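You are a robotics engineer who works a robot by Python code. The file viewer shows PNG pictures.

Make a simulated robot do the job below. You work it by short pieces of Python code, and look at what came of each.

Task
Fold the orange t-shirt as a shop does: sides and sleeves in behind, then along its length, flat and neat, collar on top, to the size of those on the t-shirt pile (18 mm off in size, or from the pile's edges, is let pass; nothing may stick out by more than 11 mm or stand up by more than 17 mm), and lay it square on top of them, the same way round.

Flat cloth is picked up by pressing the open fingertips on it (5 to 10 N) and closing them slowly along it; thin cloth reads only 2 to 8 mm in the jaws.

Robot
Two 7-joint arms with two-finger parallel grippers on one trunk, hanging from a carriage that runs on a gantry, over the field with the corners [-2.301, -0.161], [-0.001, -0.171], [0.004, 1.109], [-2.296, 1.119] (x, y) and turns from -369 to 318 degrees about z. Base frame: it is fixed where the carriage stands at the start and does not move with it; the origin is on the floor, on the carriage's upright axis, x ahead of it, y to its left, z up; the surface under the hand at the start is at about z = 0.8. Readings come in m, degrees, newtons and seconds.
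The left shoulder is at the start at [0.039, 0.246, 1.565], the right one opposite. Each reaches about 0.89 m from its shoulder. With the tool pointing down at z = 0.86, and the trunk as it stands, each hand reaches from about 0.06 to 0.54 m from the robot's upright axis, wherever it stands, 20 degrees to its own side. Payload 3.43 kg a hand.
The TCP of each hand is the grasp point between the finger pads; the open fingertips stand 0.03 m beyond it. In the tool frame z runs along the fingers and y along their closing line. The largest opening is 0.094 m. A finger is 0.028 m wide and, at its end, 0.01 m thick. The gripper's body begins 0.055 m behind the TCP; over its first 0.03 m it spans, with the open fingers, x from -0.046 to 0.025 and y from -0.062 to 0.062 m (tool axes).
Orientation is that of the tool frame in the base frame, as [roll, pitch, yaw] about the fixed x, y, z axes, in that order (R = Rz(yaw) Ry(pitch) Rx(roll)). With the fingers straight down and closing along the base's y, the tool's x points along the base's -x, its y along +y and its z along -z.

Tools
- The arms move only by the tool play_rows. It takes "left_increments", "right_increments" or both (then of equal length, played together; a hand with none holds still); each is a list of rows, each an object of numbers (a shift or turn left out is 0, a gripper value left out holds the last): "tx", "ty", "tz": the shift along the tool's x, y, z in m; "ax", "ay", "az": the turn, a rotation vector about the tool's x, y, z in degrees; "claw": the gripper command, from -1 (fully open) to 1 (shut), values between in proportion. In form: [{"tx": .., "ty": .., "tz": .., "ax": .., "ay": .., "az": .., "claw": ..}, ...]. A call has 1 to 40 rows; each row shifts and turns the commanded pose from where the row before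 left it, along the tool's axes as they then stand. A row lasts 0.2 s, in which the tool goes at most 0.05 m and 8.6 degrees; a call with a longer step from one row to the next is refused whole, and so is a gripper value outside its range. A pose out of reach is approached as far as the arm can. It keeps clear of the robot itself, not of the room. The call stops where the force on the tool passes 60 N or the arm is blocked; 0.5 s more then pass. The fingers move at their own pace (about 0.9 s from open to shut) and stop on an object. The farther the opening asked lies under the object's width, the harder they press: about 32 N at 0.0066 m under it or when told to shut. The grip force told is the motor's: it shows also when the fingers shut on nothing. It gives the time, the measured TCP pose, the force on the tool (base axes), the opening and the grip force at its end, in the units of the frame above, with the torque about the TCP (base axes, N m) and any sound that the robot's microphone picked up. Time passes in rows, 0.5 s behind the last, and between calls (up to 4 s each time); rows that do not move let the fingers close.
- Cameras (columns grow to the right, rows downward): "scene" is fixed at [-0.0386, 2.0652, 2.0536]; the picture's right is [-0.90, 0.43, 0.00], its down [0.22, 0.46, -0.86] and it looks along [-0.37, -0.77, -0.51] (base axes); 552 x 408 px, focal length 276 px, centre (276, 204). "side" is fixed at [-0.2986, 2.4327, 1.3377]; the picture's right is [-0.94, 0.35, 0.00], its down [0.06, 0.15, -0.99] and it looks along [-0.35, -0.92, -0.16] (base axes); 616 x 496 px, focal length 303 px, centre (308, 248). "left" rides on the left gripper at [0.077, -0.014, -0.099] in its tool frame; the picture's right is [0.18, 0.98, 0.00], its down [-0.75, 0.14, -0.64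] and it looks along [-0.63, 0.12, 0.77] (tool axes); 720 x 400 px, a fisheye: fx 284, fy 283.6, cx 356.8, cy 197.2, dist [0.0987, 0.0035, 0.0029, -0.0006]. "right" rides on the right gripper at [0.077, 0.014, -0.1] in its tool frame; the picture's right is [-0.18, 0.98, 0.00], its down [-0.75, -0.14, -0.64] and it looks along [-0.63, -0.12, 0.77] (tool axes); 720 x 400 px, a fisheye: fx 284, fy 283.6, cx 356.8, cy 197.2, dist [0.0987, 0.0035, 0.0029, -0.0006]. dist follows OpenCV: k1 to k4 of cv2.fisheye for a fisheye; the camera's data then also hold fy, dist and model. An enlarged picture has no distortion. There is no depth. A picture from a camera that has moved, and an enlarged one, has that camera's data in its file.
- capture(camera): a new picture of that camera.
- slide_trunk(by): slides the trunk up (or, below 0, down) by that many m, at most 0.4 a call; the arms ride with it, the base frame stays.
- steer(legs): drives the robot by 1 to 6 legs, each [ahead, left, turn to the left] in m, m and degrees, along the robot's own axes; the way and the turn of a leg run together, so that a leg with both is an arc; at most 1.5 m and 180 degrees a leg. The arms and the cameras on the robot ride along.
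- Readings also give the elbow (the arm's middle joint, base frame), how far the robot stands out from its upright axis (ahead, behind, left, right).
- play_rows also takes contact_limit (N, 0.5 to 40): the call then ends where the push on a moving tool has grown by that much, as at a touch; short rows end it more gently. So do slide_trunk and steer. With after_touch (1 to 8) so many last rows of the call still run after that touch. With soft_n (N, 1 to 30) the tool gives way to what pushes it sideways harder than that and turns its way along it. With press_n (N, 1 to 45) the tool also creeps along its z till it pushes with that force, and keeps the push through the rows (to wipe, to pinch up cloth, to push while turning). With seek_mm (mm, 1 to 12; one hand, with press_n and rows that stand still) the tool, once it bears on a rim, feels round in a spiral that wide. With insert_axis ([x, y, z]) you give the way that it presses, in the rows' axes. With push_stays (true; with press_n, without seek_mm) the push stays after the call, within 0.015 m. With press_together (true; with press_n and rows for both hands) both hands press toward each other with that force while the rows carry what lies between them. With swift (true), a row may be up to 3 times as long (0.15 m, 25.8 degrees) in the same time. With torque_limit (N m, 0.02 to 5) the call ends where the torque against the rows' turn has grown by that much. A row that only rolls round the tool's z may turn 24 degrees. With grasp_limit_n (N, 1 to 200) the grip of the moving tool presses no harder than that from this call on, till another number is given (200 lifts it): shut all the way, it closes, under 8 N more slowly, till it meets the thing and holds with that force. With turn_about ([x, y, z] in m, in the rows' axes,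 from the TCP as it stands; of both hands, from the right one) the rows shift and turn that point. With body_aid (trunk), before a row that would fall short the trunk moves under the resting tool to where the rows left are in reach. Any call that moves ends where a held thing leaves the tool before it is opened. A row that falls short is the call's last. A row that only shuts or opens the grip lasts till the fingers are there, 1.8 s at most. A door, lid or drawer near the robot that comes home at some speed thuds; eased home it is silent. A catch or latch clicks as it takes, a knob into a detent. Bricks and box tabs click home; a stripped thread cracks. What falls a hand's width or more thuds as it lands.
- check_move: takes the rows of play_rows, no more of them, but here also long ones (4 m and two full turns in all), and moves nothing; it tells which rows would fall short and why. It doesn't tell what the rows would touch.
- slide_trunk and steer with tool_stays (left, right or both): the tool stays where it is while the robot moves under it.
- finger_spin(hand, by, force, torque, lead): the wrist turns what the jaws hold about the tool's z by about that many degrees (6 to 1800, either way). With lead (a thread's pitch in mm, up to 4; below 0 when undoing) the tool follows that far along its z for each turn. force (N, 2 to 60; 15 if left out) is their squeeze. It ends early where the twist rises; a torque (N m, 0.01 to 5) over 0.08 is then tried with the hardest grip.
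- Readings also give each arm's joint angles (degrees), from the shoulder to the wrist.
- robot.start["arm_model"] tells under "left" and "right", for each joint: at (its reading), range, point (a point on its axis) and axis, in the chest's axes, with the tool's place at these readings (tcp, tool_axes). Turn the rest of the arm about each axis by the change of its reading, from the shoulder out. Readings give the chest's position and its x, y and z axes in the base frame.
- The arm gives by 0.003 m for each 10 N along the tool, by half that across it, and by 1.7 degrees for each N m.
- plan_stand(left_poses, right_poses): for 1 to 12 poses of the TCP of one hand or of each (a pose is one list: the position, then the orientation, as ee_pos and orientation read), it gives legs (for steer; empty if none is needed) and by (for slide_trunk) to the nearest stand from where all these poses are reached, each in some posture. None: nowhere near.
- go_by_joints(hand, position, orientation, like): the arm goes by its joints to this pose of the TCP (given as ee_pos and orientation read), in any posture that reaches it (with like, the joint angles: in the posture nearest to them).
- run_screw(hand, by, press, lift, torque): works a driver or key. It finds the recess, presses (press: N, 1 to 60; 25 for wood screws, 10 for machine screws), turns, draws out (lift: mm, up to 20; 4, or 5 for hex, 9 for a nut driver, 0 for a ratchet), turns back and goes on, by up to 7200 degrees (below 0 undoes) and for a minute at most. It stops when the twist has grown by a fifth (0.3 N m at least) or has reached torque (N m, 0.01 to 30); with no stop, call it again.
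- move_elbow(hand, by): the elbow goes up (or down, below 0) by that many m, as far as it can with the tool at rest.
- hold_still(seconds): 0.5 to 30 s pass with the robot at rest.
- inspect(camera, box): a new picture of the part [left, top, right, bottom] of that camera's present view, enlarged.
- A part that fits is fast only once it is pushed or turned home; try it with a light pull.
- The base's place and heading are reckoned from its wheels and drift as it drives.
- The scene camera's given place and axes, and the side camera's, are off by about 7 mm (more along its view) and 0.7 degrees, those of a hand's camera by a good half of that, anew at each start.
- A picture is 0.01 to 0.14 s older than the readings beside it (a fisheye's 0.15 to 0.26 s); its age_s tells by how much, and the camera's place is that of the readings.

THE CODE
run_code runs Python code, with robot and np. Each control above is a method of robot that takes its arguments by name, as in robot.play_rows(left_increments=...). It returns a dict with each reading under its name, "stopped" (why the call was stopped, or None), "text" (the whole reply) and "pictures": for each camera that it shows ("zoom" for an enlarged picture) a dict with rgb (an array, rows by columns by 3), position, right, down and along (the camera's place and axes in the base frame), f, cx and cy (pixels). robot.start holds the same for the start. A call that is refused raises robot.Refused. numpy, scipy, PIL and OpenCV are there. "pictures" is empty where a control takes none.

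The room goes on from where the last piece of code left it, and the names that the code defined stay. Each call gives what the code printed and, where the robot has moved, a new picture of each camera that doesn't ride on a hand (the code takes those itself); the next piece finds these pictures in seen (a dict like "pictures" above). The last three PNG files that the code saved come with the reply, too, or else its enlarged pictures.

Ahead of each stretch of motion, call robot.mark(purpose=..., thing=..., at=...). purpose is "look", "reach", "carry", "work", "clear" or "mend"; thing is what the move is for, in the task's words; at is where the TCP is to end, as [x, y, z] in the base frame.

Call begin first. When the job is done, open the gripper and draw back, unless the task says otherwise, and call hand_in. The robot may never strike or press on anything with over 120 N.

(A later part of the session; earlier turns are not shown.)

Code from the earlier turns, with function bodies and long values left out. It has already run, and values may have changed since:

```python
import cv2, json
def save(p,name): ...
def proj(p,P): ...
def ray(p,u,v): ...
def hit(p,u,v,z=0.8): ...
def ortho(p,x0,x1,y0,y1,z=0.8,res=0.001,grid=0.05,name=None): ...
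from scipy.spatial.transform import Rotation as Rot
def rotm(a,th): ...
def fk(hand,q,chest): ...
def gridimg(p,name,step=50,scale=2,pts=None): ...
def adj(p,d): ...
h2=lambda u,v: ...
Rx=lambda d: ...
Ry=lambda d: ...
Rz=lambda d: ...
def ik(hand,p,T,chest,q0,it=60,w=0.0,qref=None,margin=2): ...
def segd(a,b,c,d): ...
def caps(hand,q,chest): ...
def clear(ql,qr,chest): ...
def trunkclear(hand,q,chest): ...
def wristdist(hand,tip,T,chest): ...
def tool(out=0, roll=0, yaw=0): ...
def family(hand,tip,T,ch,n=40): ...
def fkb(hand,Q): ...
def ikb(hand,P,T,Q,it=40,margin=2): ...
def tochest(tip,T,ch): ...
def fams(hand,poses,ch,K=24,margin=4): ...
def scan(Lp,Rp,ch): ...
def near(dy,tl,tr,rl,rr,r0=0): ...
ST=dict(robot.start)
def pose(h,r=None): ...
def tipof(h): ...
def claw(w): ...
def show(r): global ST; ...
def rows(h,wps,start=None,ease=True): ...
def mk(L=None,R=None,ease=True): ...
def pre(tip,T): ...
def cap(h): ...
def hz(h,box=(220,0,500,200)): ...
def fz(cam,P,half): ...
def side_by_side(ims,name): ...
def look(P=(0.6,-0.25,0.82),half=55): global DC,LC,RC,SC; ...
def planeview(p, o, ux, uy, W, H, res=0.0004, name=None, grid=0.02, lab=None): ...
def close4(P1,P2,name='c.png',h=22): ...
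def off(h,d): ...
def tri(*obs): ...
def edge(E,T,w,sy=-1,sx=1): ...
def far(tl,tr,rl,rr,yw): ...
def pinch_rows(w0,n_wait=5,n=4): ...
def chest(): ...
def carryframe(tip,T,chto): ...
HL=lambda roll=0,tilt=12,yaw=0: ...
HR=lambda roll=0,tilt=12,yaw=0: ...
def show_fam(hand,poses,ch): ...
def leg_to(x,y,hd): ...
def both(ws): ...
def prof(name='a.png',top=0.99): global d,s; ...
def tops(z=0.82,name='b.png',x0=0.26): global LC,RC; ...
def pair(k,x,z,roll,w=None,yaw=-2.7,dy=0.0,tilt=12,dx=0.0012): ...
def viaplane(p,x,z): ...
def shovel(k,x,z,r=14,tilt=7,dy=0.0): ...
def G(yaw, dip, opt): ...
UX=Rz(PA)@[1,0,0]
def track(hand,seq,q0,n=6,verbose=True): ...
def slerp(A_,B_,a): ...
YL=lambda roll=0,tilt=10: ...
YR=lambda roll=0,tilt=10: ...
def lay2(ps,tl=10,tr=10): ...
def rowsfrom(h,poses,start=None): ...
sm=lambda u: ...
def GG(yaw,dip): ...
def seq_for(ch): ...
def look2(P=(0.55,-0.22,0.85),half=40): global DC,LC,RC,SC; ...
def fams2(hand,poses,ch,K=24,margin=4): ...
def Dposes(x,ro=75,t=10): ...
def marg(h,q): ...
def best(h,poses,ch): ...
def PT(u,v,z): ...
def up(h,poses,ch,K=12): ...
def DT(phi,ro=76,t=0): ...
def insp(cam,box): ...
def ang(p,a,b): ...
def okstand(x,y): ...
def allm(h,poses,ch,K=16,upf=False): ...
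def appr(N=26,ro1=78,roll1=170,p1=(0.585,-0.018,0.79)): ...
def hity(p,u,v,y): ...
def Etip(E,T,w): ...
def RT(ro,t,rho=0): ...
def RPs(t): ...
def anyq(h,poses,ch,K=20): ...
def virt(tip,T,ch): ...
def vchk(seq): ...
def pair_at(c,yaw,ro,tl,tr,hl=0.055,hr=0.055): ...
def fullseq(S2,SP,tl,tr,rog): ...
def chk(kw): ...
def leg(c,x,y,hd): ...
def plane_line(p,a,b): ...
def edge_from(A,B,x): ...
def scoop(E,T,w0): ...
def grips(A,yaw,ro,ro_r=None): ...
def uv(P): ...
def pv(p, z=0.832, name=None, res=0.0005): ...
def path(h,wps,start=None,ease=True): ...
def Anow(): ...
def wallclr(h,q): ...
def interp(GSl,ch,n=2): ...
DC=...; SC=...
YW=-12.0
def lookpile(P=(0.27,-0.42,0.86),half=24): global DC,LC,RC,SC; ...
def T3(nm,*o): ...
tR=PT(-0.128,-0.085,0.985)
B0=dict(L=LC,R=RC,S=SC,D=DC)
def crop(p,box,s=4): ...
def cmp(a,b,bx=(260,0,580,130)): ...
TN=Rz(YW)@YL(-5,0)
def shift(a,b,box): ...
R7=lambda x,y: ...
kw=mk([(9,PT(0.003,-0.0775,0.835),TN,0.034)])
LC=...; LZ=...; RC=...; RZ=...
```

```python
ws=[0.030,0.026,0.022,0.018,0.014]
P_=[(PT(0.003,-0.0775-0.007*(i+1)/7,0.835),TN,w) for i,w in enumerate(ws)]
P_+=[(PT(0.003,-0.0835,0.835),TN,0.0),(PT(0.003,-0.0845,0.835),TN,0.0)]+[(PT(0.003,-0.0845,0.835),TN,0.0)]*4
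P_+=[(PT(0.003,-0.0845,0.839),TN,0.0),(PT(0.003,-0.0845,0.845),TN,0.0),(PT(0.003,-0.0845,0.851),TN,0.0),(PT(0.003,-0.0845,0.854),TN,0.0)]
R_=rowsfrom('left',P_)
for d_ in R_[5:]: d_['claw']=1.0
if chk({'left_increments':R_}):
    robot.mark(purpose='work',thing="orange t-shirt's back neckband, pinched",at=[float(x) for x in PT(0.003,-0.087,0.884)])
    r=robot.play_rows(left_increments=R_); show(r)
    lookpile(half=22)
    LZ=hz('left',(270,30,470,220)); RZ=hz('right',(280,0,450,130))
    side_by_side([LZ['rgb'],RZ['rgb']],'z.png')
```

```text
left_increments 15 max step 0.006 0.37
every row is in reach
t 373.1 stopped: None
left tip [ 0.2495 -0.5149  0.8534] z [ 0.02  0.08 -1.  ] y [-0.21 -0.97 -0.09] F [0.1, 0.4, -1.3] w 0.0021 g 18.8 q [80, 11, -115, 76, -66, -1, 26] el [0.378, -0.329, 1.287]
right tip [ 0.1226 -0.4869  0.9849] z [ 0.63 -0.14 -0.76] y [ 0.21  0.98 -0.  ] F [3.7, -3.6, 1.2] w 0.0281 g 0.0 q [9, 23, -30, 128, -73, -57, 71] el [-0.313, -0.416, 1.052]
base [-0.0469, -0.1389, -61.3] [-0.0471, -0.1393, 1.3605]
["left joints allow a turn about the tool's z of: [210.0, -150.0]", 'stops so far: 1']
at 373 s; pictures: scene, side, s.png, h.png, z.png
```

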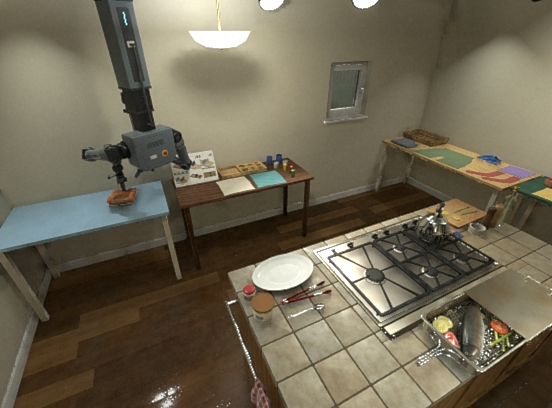

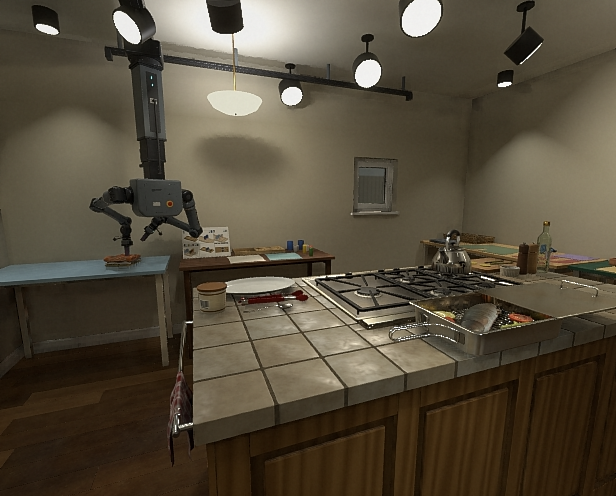

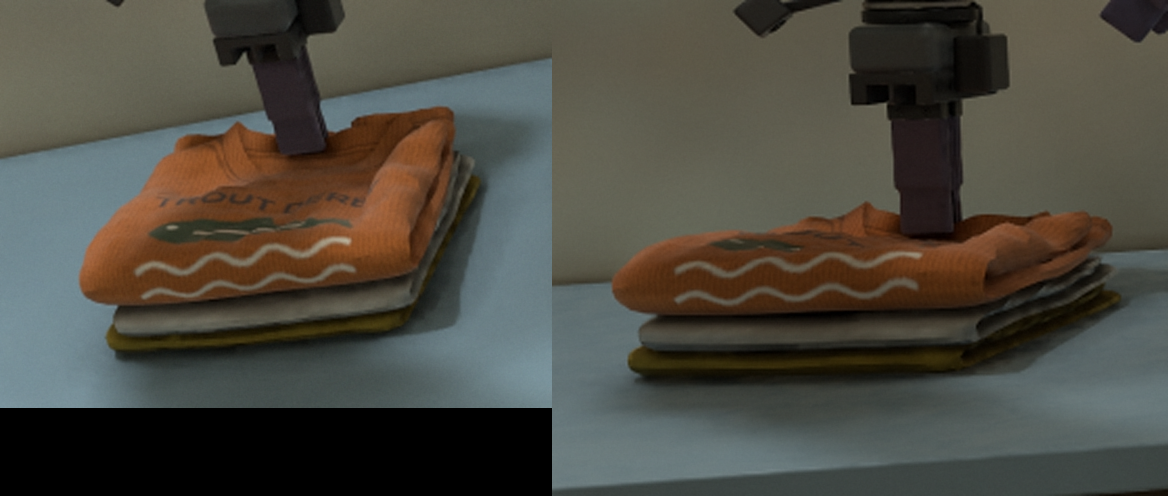

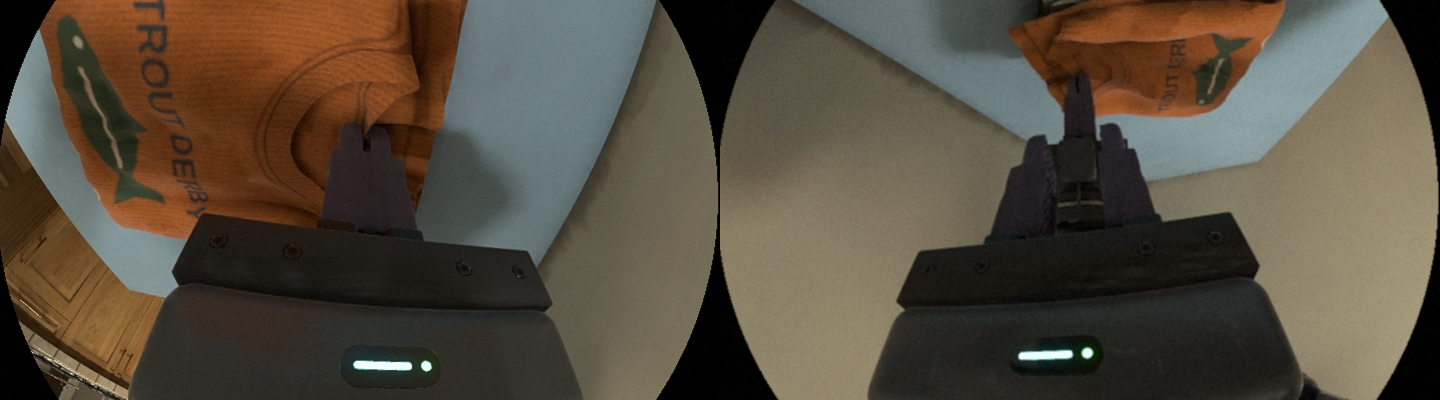

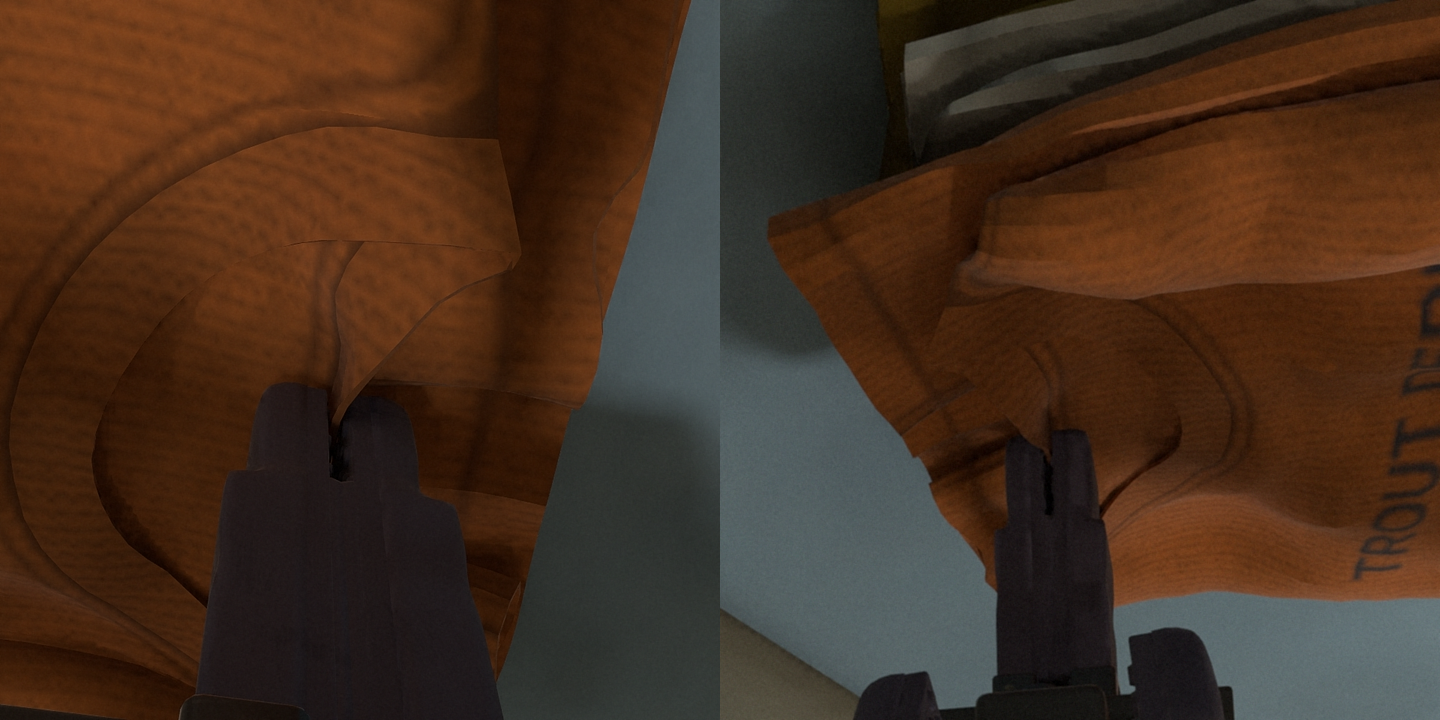

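```python
TR_=Rz(YW)@YR(0,40)
wp=[(7,PT(-0.095,-0.160,0.915),TR_,0.028),(14,PT(-0.060,-0.166,0.837),TR_,0.028)]
kw=mk(None,wp)
ok=chk(kw)
ch=chest(); ql=np.array(ST['left_joint angles']); qr=np.array(ST['right_joint angles'])
for w in wp+[(0,PT(-0.060,-0.136,0.837),TR_,0)]:
    e2,qr=track('right',[(w[1],w[2],ch)],qr,verbose=False)
    print('  ',round(e2,4),qr.round(),'wall',round(wallclr('right',qr),3),'arms',round(clear(ql,qr,ch),3),'elR',fk('right',qr,ch)[2][3].round(3),'low',round(min(min(a[2],b[2])-r for a,b,r in [c for i,c in enumerate(caps('right',qr,ch)) if i!=5]),3))
    ok&=wallclr('right',qr)>0.03
if ok:
    robot.mark(purpose='reach',thing="orange t-shirt's hem, from behind",at=[float(x) for x in wp[-1][1]-0.03*TR_[:,2]])
    r=robot.play_rows(**kw); show(r)
    lookpile(half=22)
    LZ=hz('left',(300,0,560,240)); RZ=hz('right',(300,0,600,220))
    side_by_side([LZ['rgb'],RZ['rgb']],'z.png')
```

```text
right_increments 14 max step 0.0193 0.09
every row is in reach
   0.0 [ 11.  26. -30. 109. -53. -46.  47.] wall 0.08 arms 0.044 elR [-0.32  -0.432  1.06 ] low 0.945
   0.0 [ 13.  21. -37.  93. -37. -39.  32.] wall 0.067 arms 0.046 elR [-0.292 -0.426  1.051] low 0.867
   0.0001 [ 10.  21. -39.  96. -33. -42.  31.] wall 0.096 arms 0.04 elR [-0.294 -0.414  1.047] low 0.867
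t 376.3 stopped: None
left tip [ 0.2492 -0.5147  0.853 ] z [ 0.02  0.09 -1.  ] y [-0.21 -0.97 -0.09] F [-0.2, 0.2, -0.8] w 0.0021 g 19.3 q [80, 11, -115, 76, -66, -1, 26] el [0.378, -0.329, 1.287]
right tip [ 0.1701 -0.5801  0.8366] z [ 0.63 -0.13 -0.77] y [0.2  0.98 0.  ] F [5.7, -3.1, 0.5] w 0.0281 g 0.0 q [12, 20, -35, 93, -38, -40, 30] el [-0.289, -0.418, 1.048]
base [-0.0469, -0.1389, -61.3] [-0.0471, -0.1392, 1.3605]
["right joints allow a turn about the tool's z of: [110.0, -270.0]", 'stops so far: 1']
at 376 s; pictures: scene, side, s.png, h.png, z.png
```

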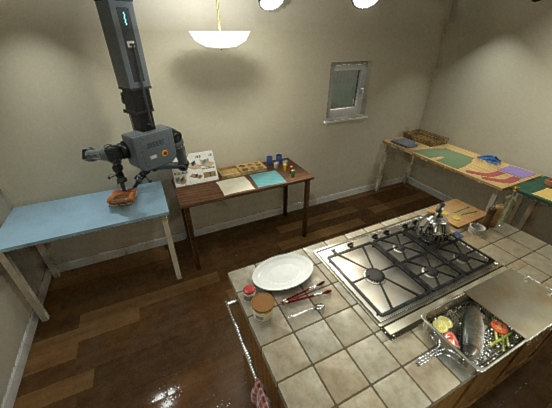

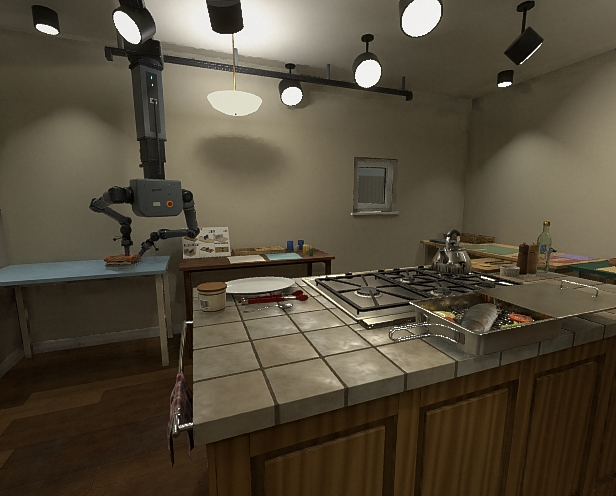

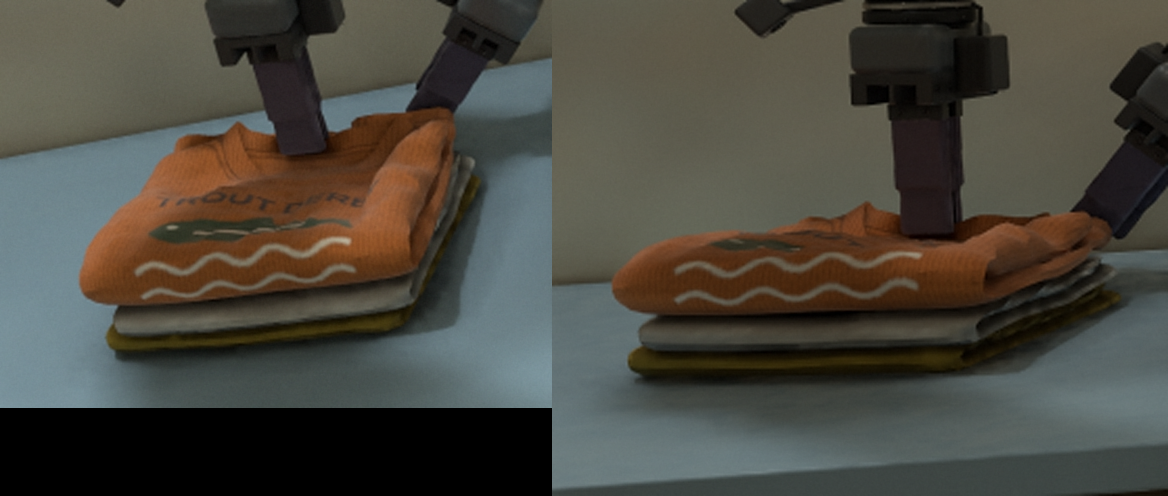

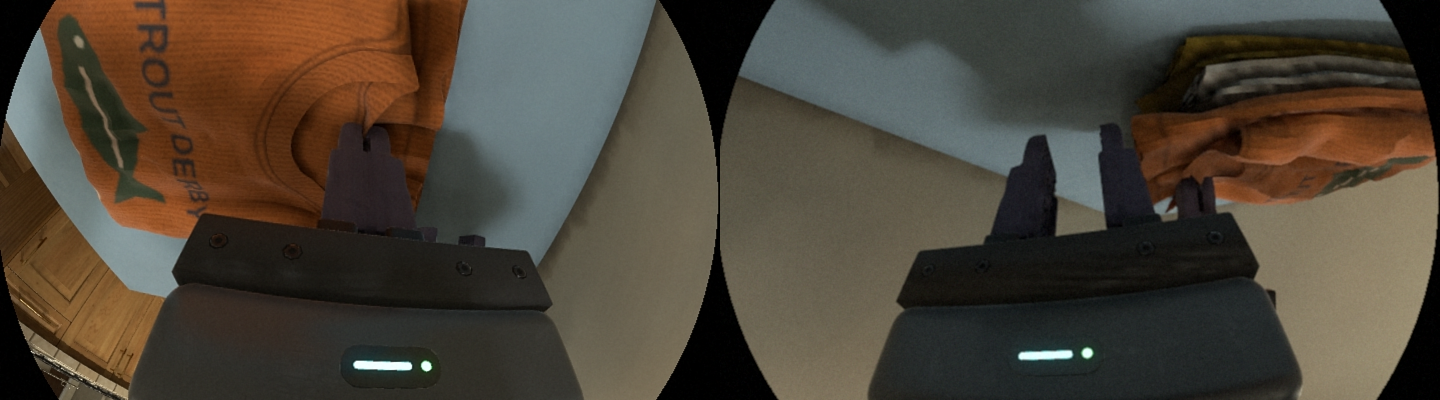

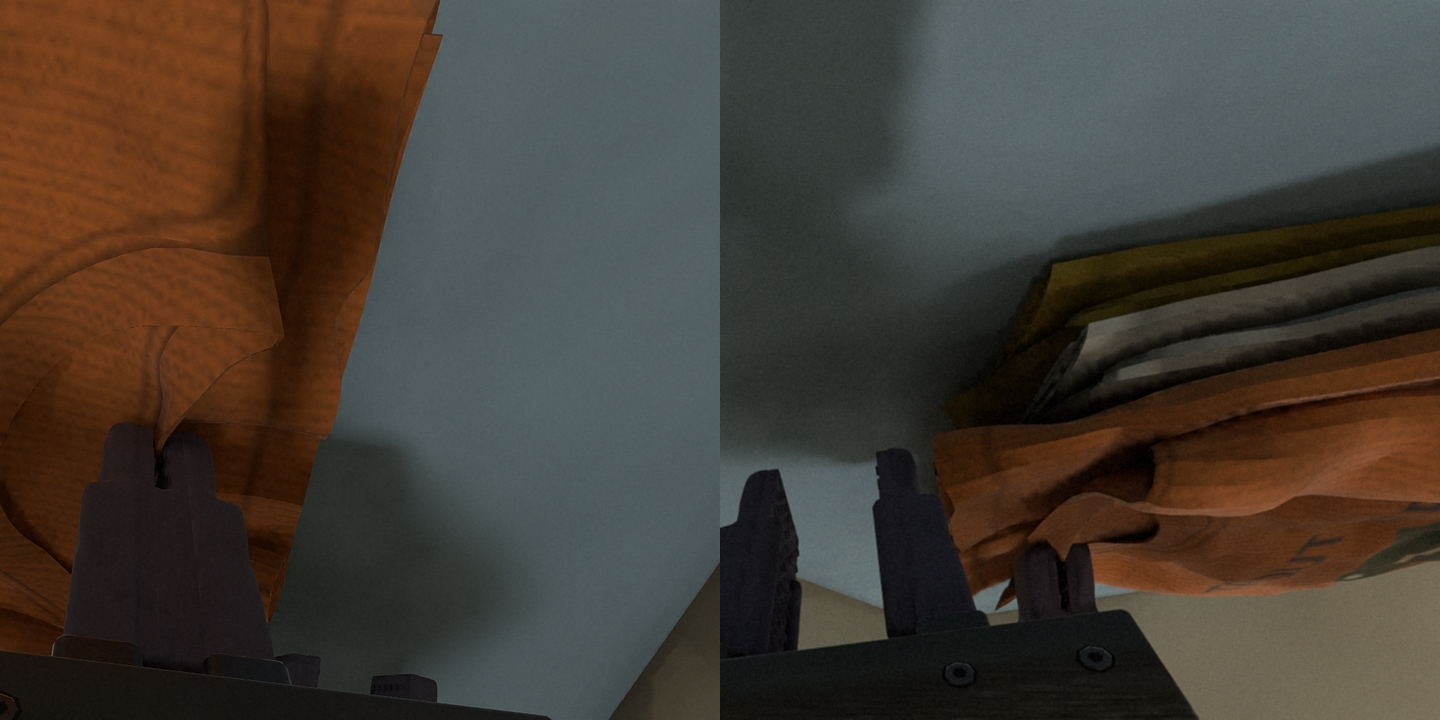

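```python
RZ0=RZ; LZ0=LZ
for nm,(a,b) in [('hem corner',(213,437)),('shoulder corner',(432,452)),('white corner',(367,323)),('must corner',(332,264))]:
    d=ray(RZ,a,b); o=np.array(RZ['position']); uu={'hem corner':-0.088,'shoulder corner':-0.089,'white corner':-0.097,'must corner':-0.097}[nm]
    t=(uu-uv(o)[0])/(d@UX); P=o+t*d; print(nm,uv(P),round(P[2],4))
kw=mk([(8,PT(0.003,-0.0965,0.853),TN,None)],[(8,PT(-0.060,-0.150,0.837),TR_,None)])
if chk(kw):
    robot.mark(purpose='work',thing="orange t-shirt, hem pushed in under the collar half",at=[float(x) for x in PT(0.003,-0.107,0.883)])
    r=robot.play_rows(**kw); show(r)
    lookpile(half=22)
    LZ=hz('left',(300,0,560,240)); RZ=hz('right',(300,0,600,220))
    side_by_side([LZ['rgb'],RZ['rgb']],'z.png')
```

```text
hem corner [-0.088  -0.1376] 0.8336
shoulder corner [-0.089  -0.0907] 0.8464
white corner [-0.097  -0.1016] 0.8172
must corner [-0.097 -0.106] 0.8009
left_increments 8 max step 0.002 0.02
right_increments 8 max step 0.0025 0.03
every row is in reach
t 378.2 stopped: None
left tip [ 0.2473 -0.5262  0.8529] z [ 0.02  0.09 -1.  ] y [-0.21 -0.97 -0.09] F [0.5, 1.3, 0.4] w 0.0021 g 19.2 q [80, 9, -115, 72, -66, 0, 24] el [0.369, -0.336, 1.286]
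right tip [ 0.1735 -0.5659  0.8371] z [ 0.63 -0.13 -0.77] y [0.21 0.98 0.  ] F [2.7, -2.9, -1.6] w 0.0281 g 0.1 q [10, 20, -36, 94, -36, -42, 29] el [-0.29, -0.411, 1.045]
base [-0.0469, -0.1389, -61.3] [-0.0472, -0.1393, 1.3605]
["left joints allow a turn about the tool's z of: [210.0, -160.0]", "right joints allow a turn about the tool's z of: [100.0, -280.0]", 'stops so far: 1']
at 378 s; pictures: scene, side, s.png, h.png, z.png
```

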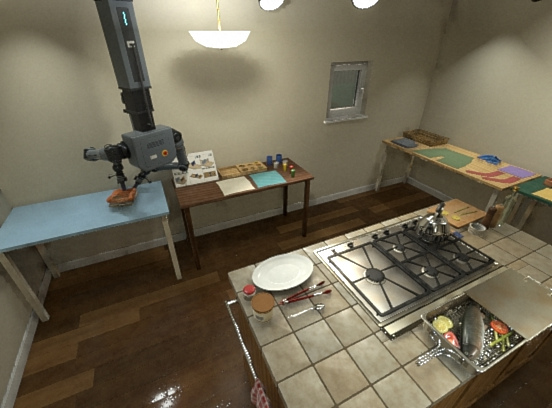

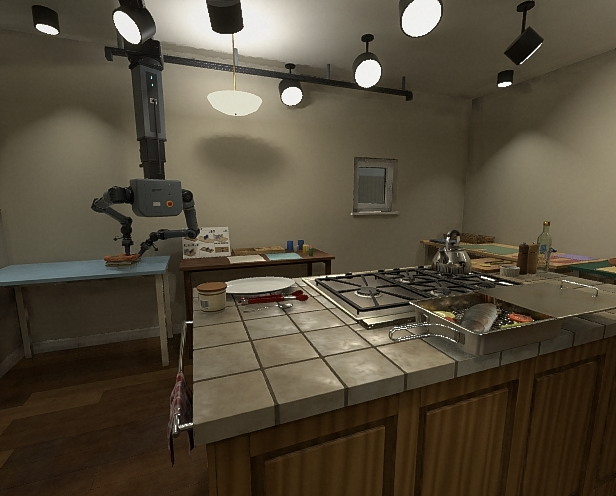

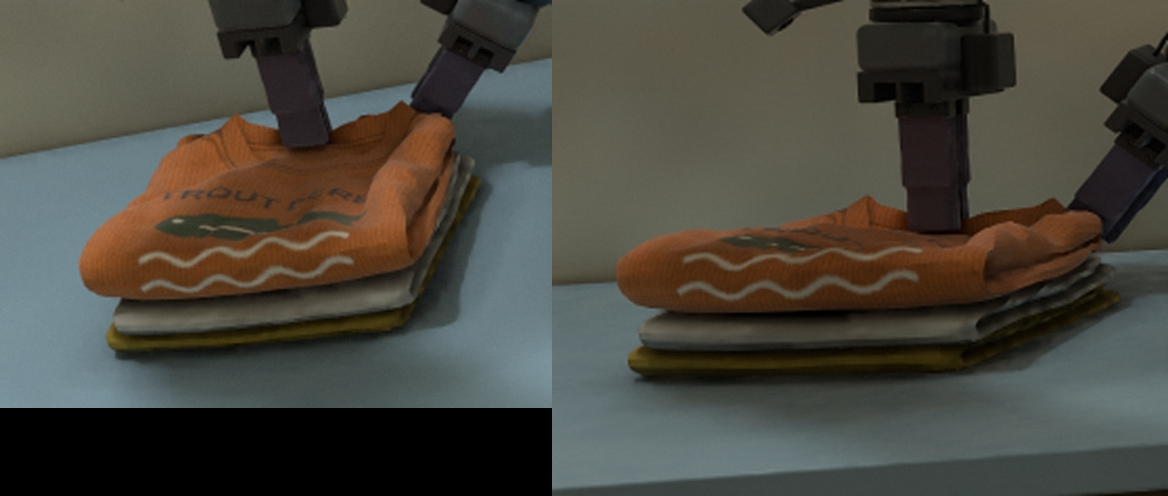

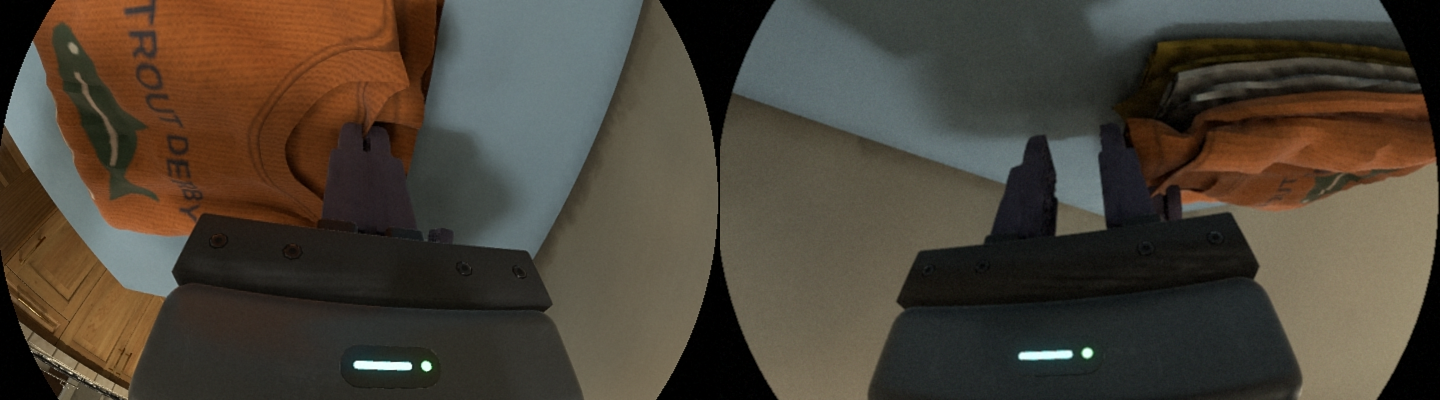

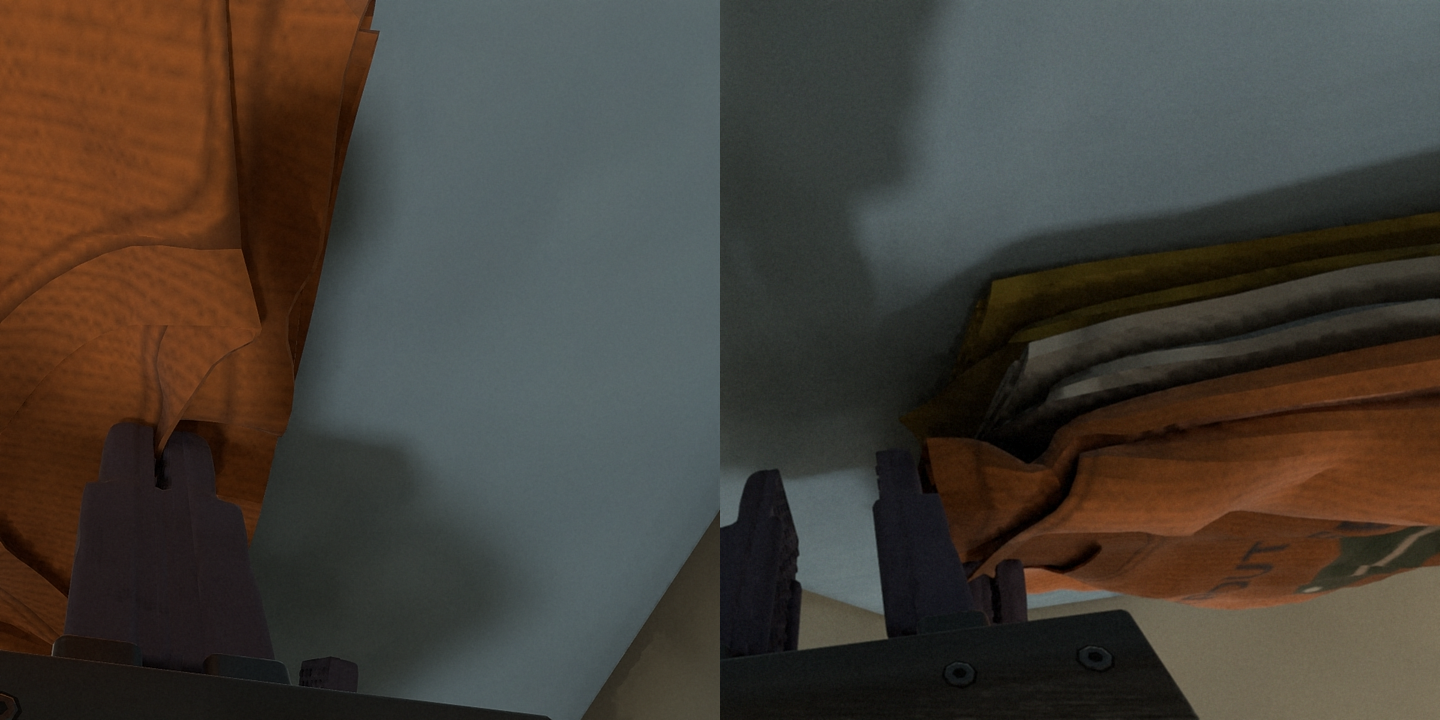

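```python
def hitu(p,a,b,uu):
    d=ray(p,a,b); o=np.array(p['position']); t=(uu-uv(o)[0])/(d@UX); P=o+t*d; return uv(P),round(P[2],4)
for nm,(a,b),uu in [('hem corner',(206,439),-0.088),('shoulder corner',(360,455),-0.089),('ruck top',(325,470),-0.088),('white corner',(308,343),-0.097),('must corner',(271,281),-0.097),('must neck',(181,420),-0.05)]:
    print(nm,hitu(RZ,a,b,uu))
for nm,p,(a,b),z in [('flap edge hem before',LZ0,(330,438),0.849),('flap edge hem now',LZ,(283,435),0.849),('hem +x before',LZ0,(442,35),0.845),('hem +x now',LZ,(379,31),0.845),('neck +x before',LZ0,(283,335),0.862),('neck +x now',LZ,(261,328),0.866),('shoulder before',LZ0,(264,0),0.855),('shoulder now',LZ,(228,0),0.857)]:
    print(nm,uv(hit(p,a,b,z)))
T3('neck +x',(LZ,261,328),(SC,237,115))
T3('neck +x',(LZ,261,328),(DC,867-552,196))
T3('eye',(LC,73,48),(SC,177,221))
for nm,s,d in [('wave1 +x',(140,263),(684-552,262)),('wave1 -x',(346,234),(921-552,250)),('wave2 -x',(350,262),(917-552,278)),('wave2 +x',(143,291),(680-552,295)),('neck -x',(402,101),(1053-552,199))]:
    T3(nm,(SC,*s),(DC,*d))
```

```text
hem corner (array([-0.088 , -0.1247]), np.float64(0.8344))
shoulder corner (array([-0.089 , -0.0914]), np.float64(0.845))
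ruck top (array([-0.088 , -0.0992]), np.float64(0.8468))
white corner (array([-0.097 , -0.1003]), np.float64(0.82))
must corner (array([-0.097 , -0.1054]), np.float64(0.8028))
must neck (array([-0.05  , -0.1272]), np.float64(0.8091))
flap edge hem before [ 0.025  -0.1242]
flap edge hem now [ 0.0239 -0.1252]
hem +x before [ 0.0937 -0.1162]
hem +x now [ 0.0929 -0.1177]
neck +x before [ 0.0478 -0.1038]
neck +x now [ 0.0498 -0.1104]
shoulder before [ 0.0914 -0.0862]
shoulder now [ 0.0909 -0.0925]
neck +x uv [ 0.0513 -0.1095] z 0.8716 [[-0.1, -0.4], [1.8, -1.3]]
neck +x uv [ 0.0514 -0.1095] z 0.8718 [[-0.0, -0.3], [2.0, -0.8]]
eye uv [0.0478 0.0538] z 0.8739 [[-0.2, -0.4], [7.6, -1.2]]
wave1 +x uv [0.0654 0.1009] z 0.8692 [[0.3, -0.4], [-0.6, 0.1]]
wave1 -x uv [-0.0635  0.0954] z 0.872 [[0.9, -0.7], [-1.6, 0.4]]
wave2 -x uv [-0.0652  0.1087] z 0.8574 [[1.3, -0.9], [-2.1, 0.5]]
wave2 +x uv [0.0678 0.1048] z 0.85 [[0.6, -0.6], [-1.1, 0.2]]
neck -x uv [-0.0558 -0.1176] z 0.8652 [[0.3, -0.4], [-0.6, 0.1]]
at 378 s; pictures: none, as the robot has not moved
```

```python
kw=mk([(4,PT(0.002,-0.099,0.868),TN,None),(16,PT(0.002,-0.127,0.870),TN,None)],
      [(4,PT(-0.066,-0.174,0.845),TR_,None),(9,PT(-0.10,-0.160,0.92),TR_,None),(16,tR,TR_,None)])
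if chk(kw):
    robot.mark(purpose='work',thing="orange t-shirt's upper half, drawn over the hem by the collar",at=[float(x) for x in PT(0.002,-0.130,0.90)])
    r=robot.play_rows(**kw); show(r)
    lookpile(half=22)
    LZ=hz('left',(300,0,560,240)); RZ=hz('right',(260,0,430,130))
    side_by_side([LZ['rgb'],RZ['rgb']],'z.png')
```

```text
left_increments 16 max step 0.005 0.05
right_increments 16 max step 0.0206 0.05
every row is in reach
t 381.9 stopped: None
left tip [ 0.2395 -0.5563  0.8706] z [ 0.02  0.08 -1.  ] y [-0.21 -0.97 -0.09] F [0.4, 2.3, 0.2] w 0.0021 g 19.5 q [82, 4, -116, 66, -67, 4, 23] el [0.346, -0.352, 1.296]
right tip [ 0.1221 -0.487   0.9851] z [ 0.63 -0.13 -0.77] y [0.21 0.98 0.  ] F [3.3, -3.0, 0.4] w 0.0281 g 0.1 q [12, 26, -32, 128, -72, -55, 74] el [-0.319, -0.433, 1.06]
base [-0.0469, -0.1389, -61.3] [-0.0471, -0.1392, 1.36]
["left joints allow a turn about the tool's z of: [210.0, -160.0]", "right joints allow a turn about the tool's z of: [100.0, -260.0]", 'stops so far: 1']
at 382 s; pictures: scene, side, s.png, h.png, z.png
```

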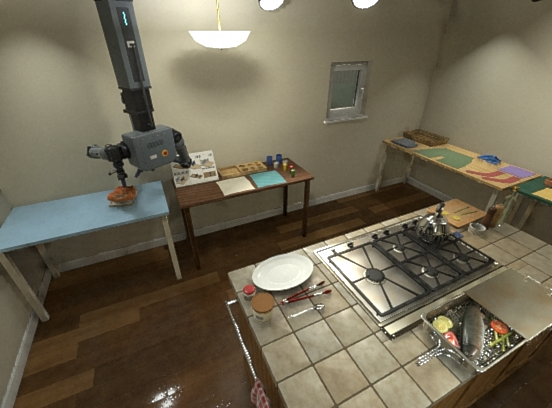

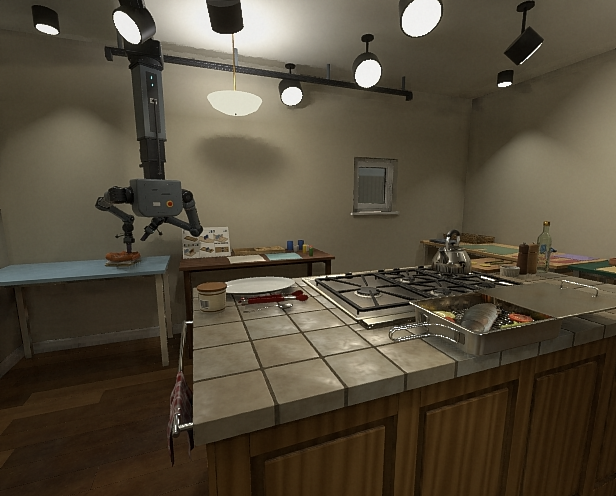

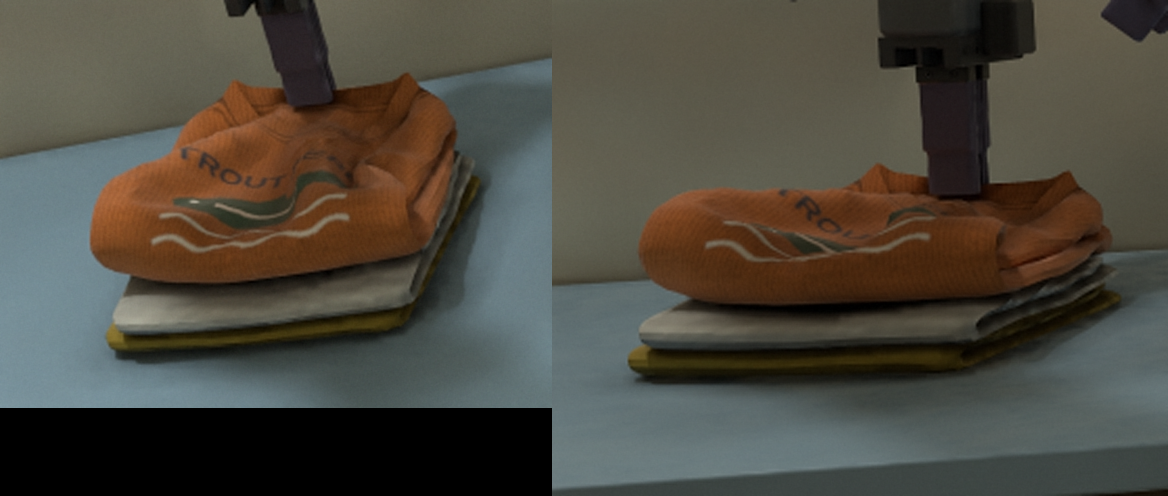

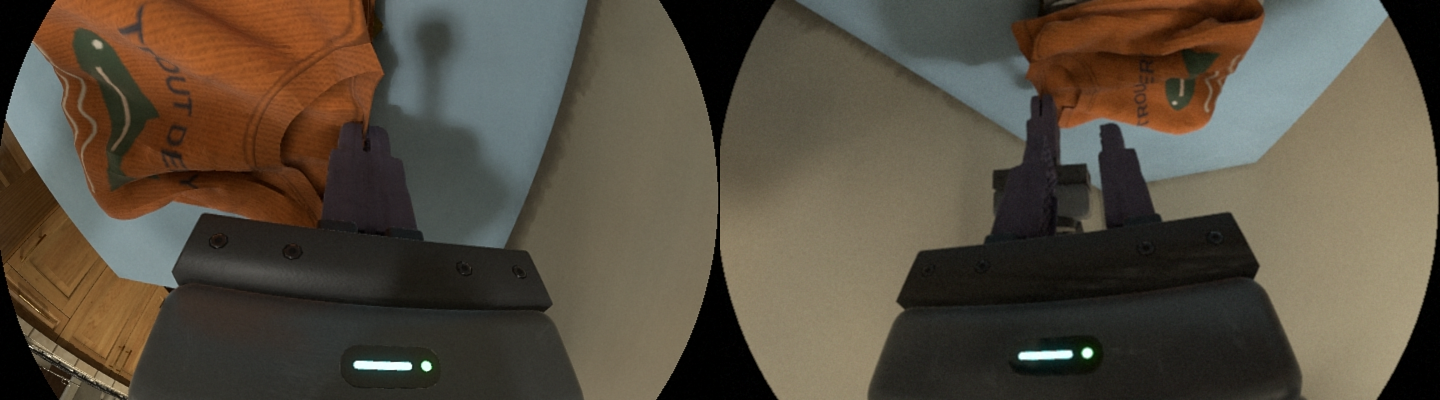

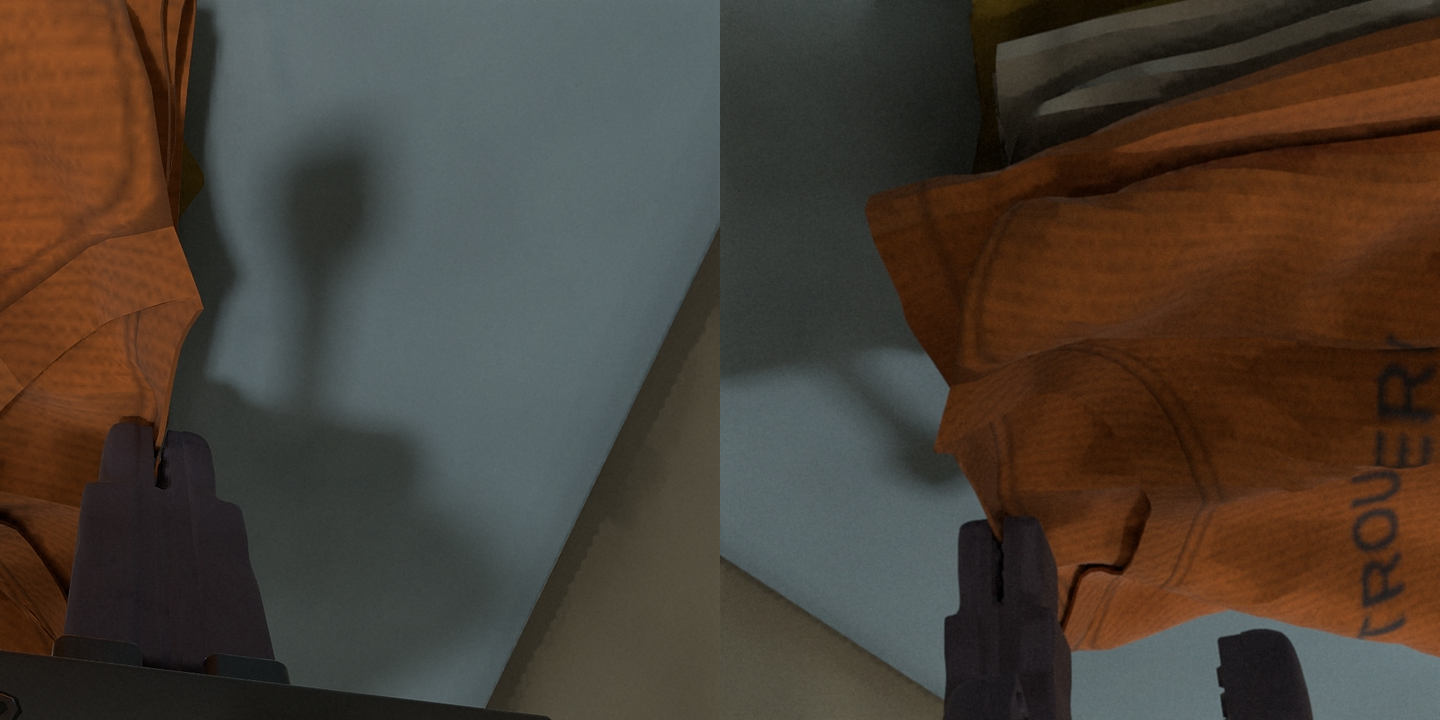

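```python
S2=fz('scene',(0.29,-0.37,0.86),16); D2=fz('side',(0.29,-0.37,0.86),16)
side_by_side([S2['rgb'],D2['rgb']],'s.png')
LZ=hz('left',(20,0,400,240)); RZ=hz('right',(280,0,570,150))
side_by_side([LZ['rgb'],RZ['rgb']],'z.png')
T3('eye',(LC,88,44),(RC,1180-720,107))
T3('eye',(LC,88,44),(SC,193,201))
for nm,s,d in [('wave1 +x',(160,216),(725-552,224)),('wave1 -x',(345,196),(925-552,222)),('wave2 -x',(348,217),(929-552,238)),('wave2 +x',(152,243),(706-552,247)),('neck -x',(406,72),(1068-552,171)),('neck +x',(235,80),(879-552,163))]:
    T3(nm,(SC,*s),(DC,*d))
```

```text
eye uv [0.0466 0.029 ] z 0.8802 [[-6.1, 0.3], [-2.6, -2.2]]
eye uv [0.0457 0.0297] z 0.8756 [[-0.1, -0.1], [3.3, -0.6]]
wave1 +x uv [0.0565 0.0671] z 0.8858 [[0.3, -0.4], [-0.6, 0.1]]
wave1 -x uv [-0.0578  0.0661] z 0.8848 [[-2.8, 1.2], [3.8, -1.2]]
wave2 -x uv [-0.0623  0.0798] z 0.8766 [[0.4, -0.4], [-0.8, 0.2]]
wave2 +x uv [0.0602 0.0848] z 0.8751 [[0.4, -0.4], [-0.8, 0.2]]
neck -x uv [-0.0597 -0.1337] z 0.8808 [[0.8, -0.6], [-1.3, 0.3]]
neck +x uv [ 0.0534 -0.1304] z 0.8892 [[0.7, -0.6], [-1.2, 0.3]]
at 382 s; pictures: s.png, z.png
```

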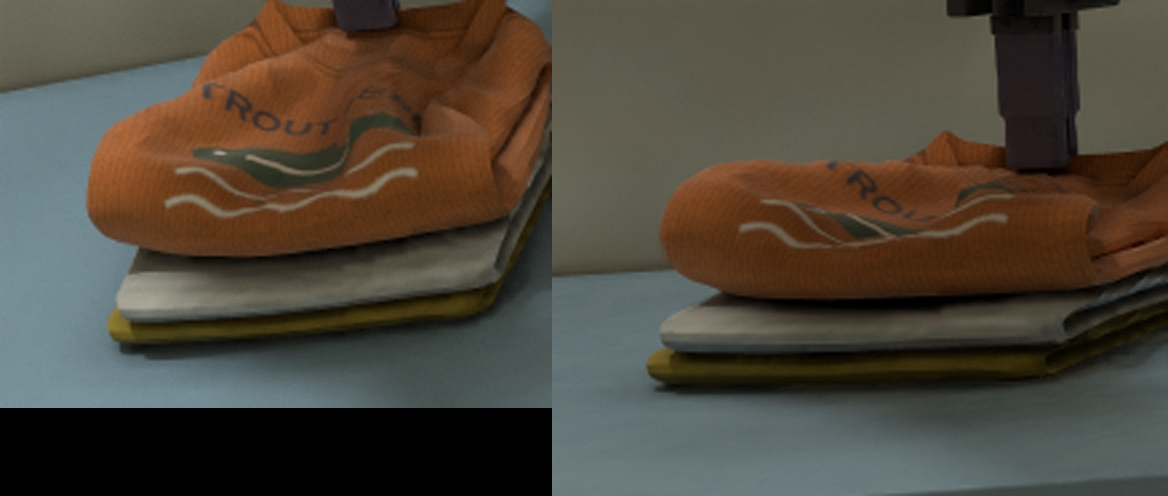

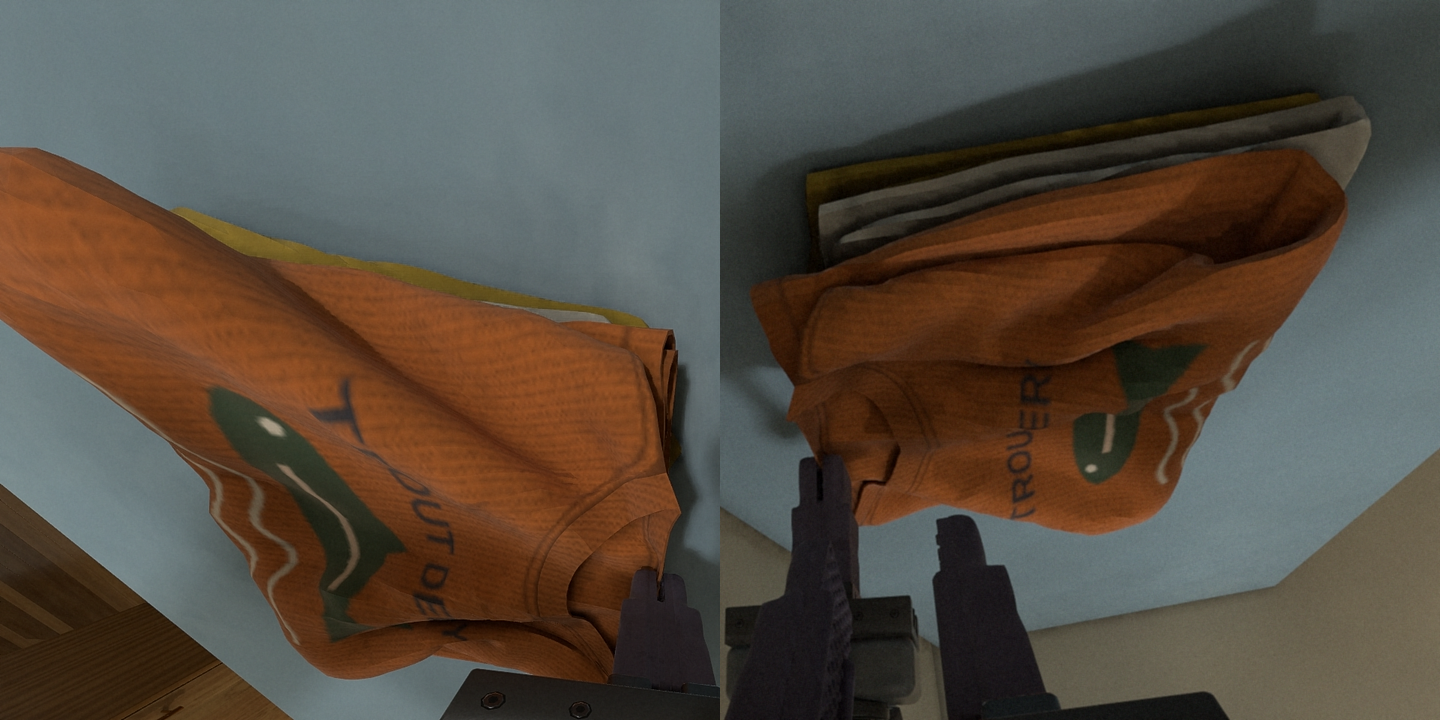

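```python
RZs=RZ
for nm,(a,b),uu in [('hem corner',(31,292),-0.088),('shoulder corner',(104,291),-0.089),('white corner',(99,205),-0.097),('must corner',(87,175),-0.097),('white near',(650,125),-0.093),('must near',(596,94),-0.09),('orange apex -x',(627,205),-0.095)]:
    print(nm,hitu(RZ,a,b,uu))
for nm,(a,b),z in [('hem +x',(674,331),0.845),('shoulder +x',(630,350),0.858)]: print(nm,uv(hit(LZ,a,b,z)))
ch=chest(); ql=np.array(ST['left_joint angles']); qr0=np.array(ST['right_joint angles'])
def Ttilt(yaw,lean_u,lean_v):
    # tool x at angle yaw from +u (when vertical); fingers lean toward +u by lean_u, toward +v by lean_v
    T0=Rz(YW+yaw)@YL(0,0); ux=Rz(YW)@[1,0,0]; vy=Rz(YW)@[0,1,0]
    return Rot.from_rotvec(np.radians(lean_v)*ux).as_matrix()@Rot.from_rotvec(-np.radians(lean_u)*vy).as_matrix()@T0
print(np.abs(Ttilt(180,40,0)-TR_).max())
for yaw,lu,lv,us in [(180,40,0,(0.08,0,-0.075)),(180,25,0,(0.08,0,-0.075)),(180,25,-10,(0.08,0,-0.075)),(90,0,-25,(0.028,-0.028)),(270,0,-25,(0.028,-0.028)),(90,0,-15,(0.028,-0.028)),(90,0,0,(0.028,-0.028))]:
    T=Ttilt(yaw,lu,lv); qr=qr0.copy(); out=[]
    seq=[(PT(-0.06,0.03,0.96),Ttilt((yaw+180)/2,(lu+40)/2,lv/2))]+[(PT(u,0.068,z),T) for u in us for z in (0.915,0.845)]
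    for p_,T_ in seq:
        e,qr=track('right',[(p_,T_,ch)],qr,verbose=False); out.append((round(e,3),round(clear(ql,qr,ch),3)))
    print(yaw,lu,lv,[(float(a),float(b)) for a,b in out],qr.round())
    print('    ',robot.check_move(right_increments=rowsfrom('right',[(p_,T_,None) for p_,T_ in seq]))['text'][:200])
```

```text
hem corner (array([-0.088 , -0.1302]), np.float64(0.8448))
shoulder corner (array([-0.089 , -0.1007]), np.float64(0.8527))
white corner (array([-0.097 , -0.0976]), np.float64(0.8225))
must corner (array([-0.097 , -0.1009]), np.float64(0.8073))
white near (array([-0.093 ,  0.0974]), np.float64(0.8385))
must near (array([-0.09  ,  0.0868]), np.float64(0.8169))
orange apex -x (array([-0.095 ,  0.0808]), np.float64(0.8699))
hem +x [ 0.0986 -0.1156]
shoulder +x [ 0.0901 -0.1027]
2.220446049250313e-16
180 40 0 [(0.0, 0.078), (0.0, 0.058), (0.0, 0.064), (0.0, 0.064), (0.0, 0.07), (0.0, 0.106), (0.0, 0.11)] [ 29.  22. -93. 107.   4. -56.  47.]
     every row is in reach
180 25 0 [(0.0, 0.078), (0.0, 0.011), (0.0, 0.064), (0.0, 0.056), (0.0, 0.06), (0.0, 0.093), (0.0, 0.092)] [ 25.  12. -73. 102. -45. -67.  74.]
     every row is in reach
180 25 -10 [(0.0, 0.078), (0.0, 0.038), (0.0, 0.082), (0.0, 0.078), (0.0, 0.075), (0.0, 0.107), (0.0, 0.105)] [ 32.   9. -84. 100. -43. -75.  80.]
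     every row is in reach
90 0 -25 [(0.074, 0.061), (0.059, 0.087), (0.017, 0.123), (0.0, 0.095), (0.0, 0.129)] [  26.  -14.  -81.   71.    8. -102.  110.]
     right hand would fall short: row 1, 2, 3, 4, 5 (row 1: joint 5, 7 at its end (1 is at the shoulder); short by 0.045 m and 14.0 degrees; no clear posture reaches the last pose from here; it does with t
270 0 -25 [(0.0, 0.067), (0.133, 0.01), (0.06, 0.089), (0.0, 0.095), (0.0, 0.094)] [  26.  -14.  -80.   71.    5. -102.  -67.]
     right hand would fall short: row 2, 3, 4, 5 (row 2: joint 2, 5 at its end (1 is at the shoulder); short by 0.058 m and 25.0 degrees; no clear posture reaches the last pose from here; it does with the 
90 0 -15 [(0.057, 0.058), (0.078, 0.068), (0.008, 0.109), (0.0, 0.082), (0.0, 0.112)] [  20.  -13.  -69.   76.    0. -100.  108.]
     right hand would fall short: row 1, 2, 3, 4, 5 (row 1: joint 5, 7 at its end (1 is at the shoulder); short by 0.034 m and 12.0 degrees; no clear posture reaches the last pose from here; it does with t
90 0 0 [(0.053, 0.06), (0.08, 0.036), (0.016, 0.083), (0.0, 0.049), (0.0, 0.084)] [ 11. -15. -53.  79.   3. -97.  92.]
     right hand would fall short: row 1, 2, 3, 4, 5 (row 1: joint 5, 7 at its end (1 is at the shoulder); short by 0.014 m and 5.0 degrees; no clear posture reaches the last pose from here; it does with th
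at 382 s; pictures: scene, side
```

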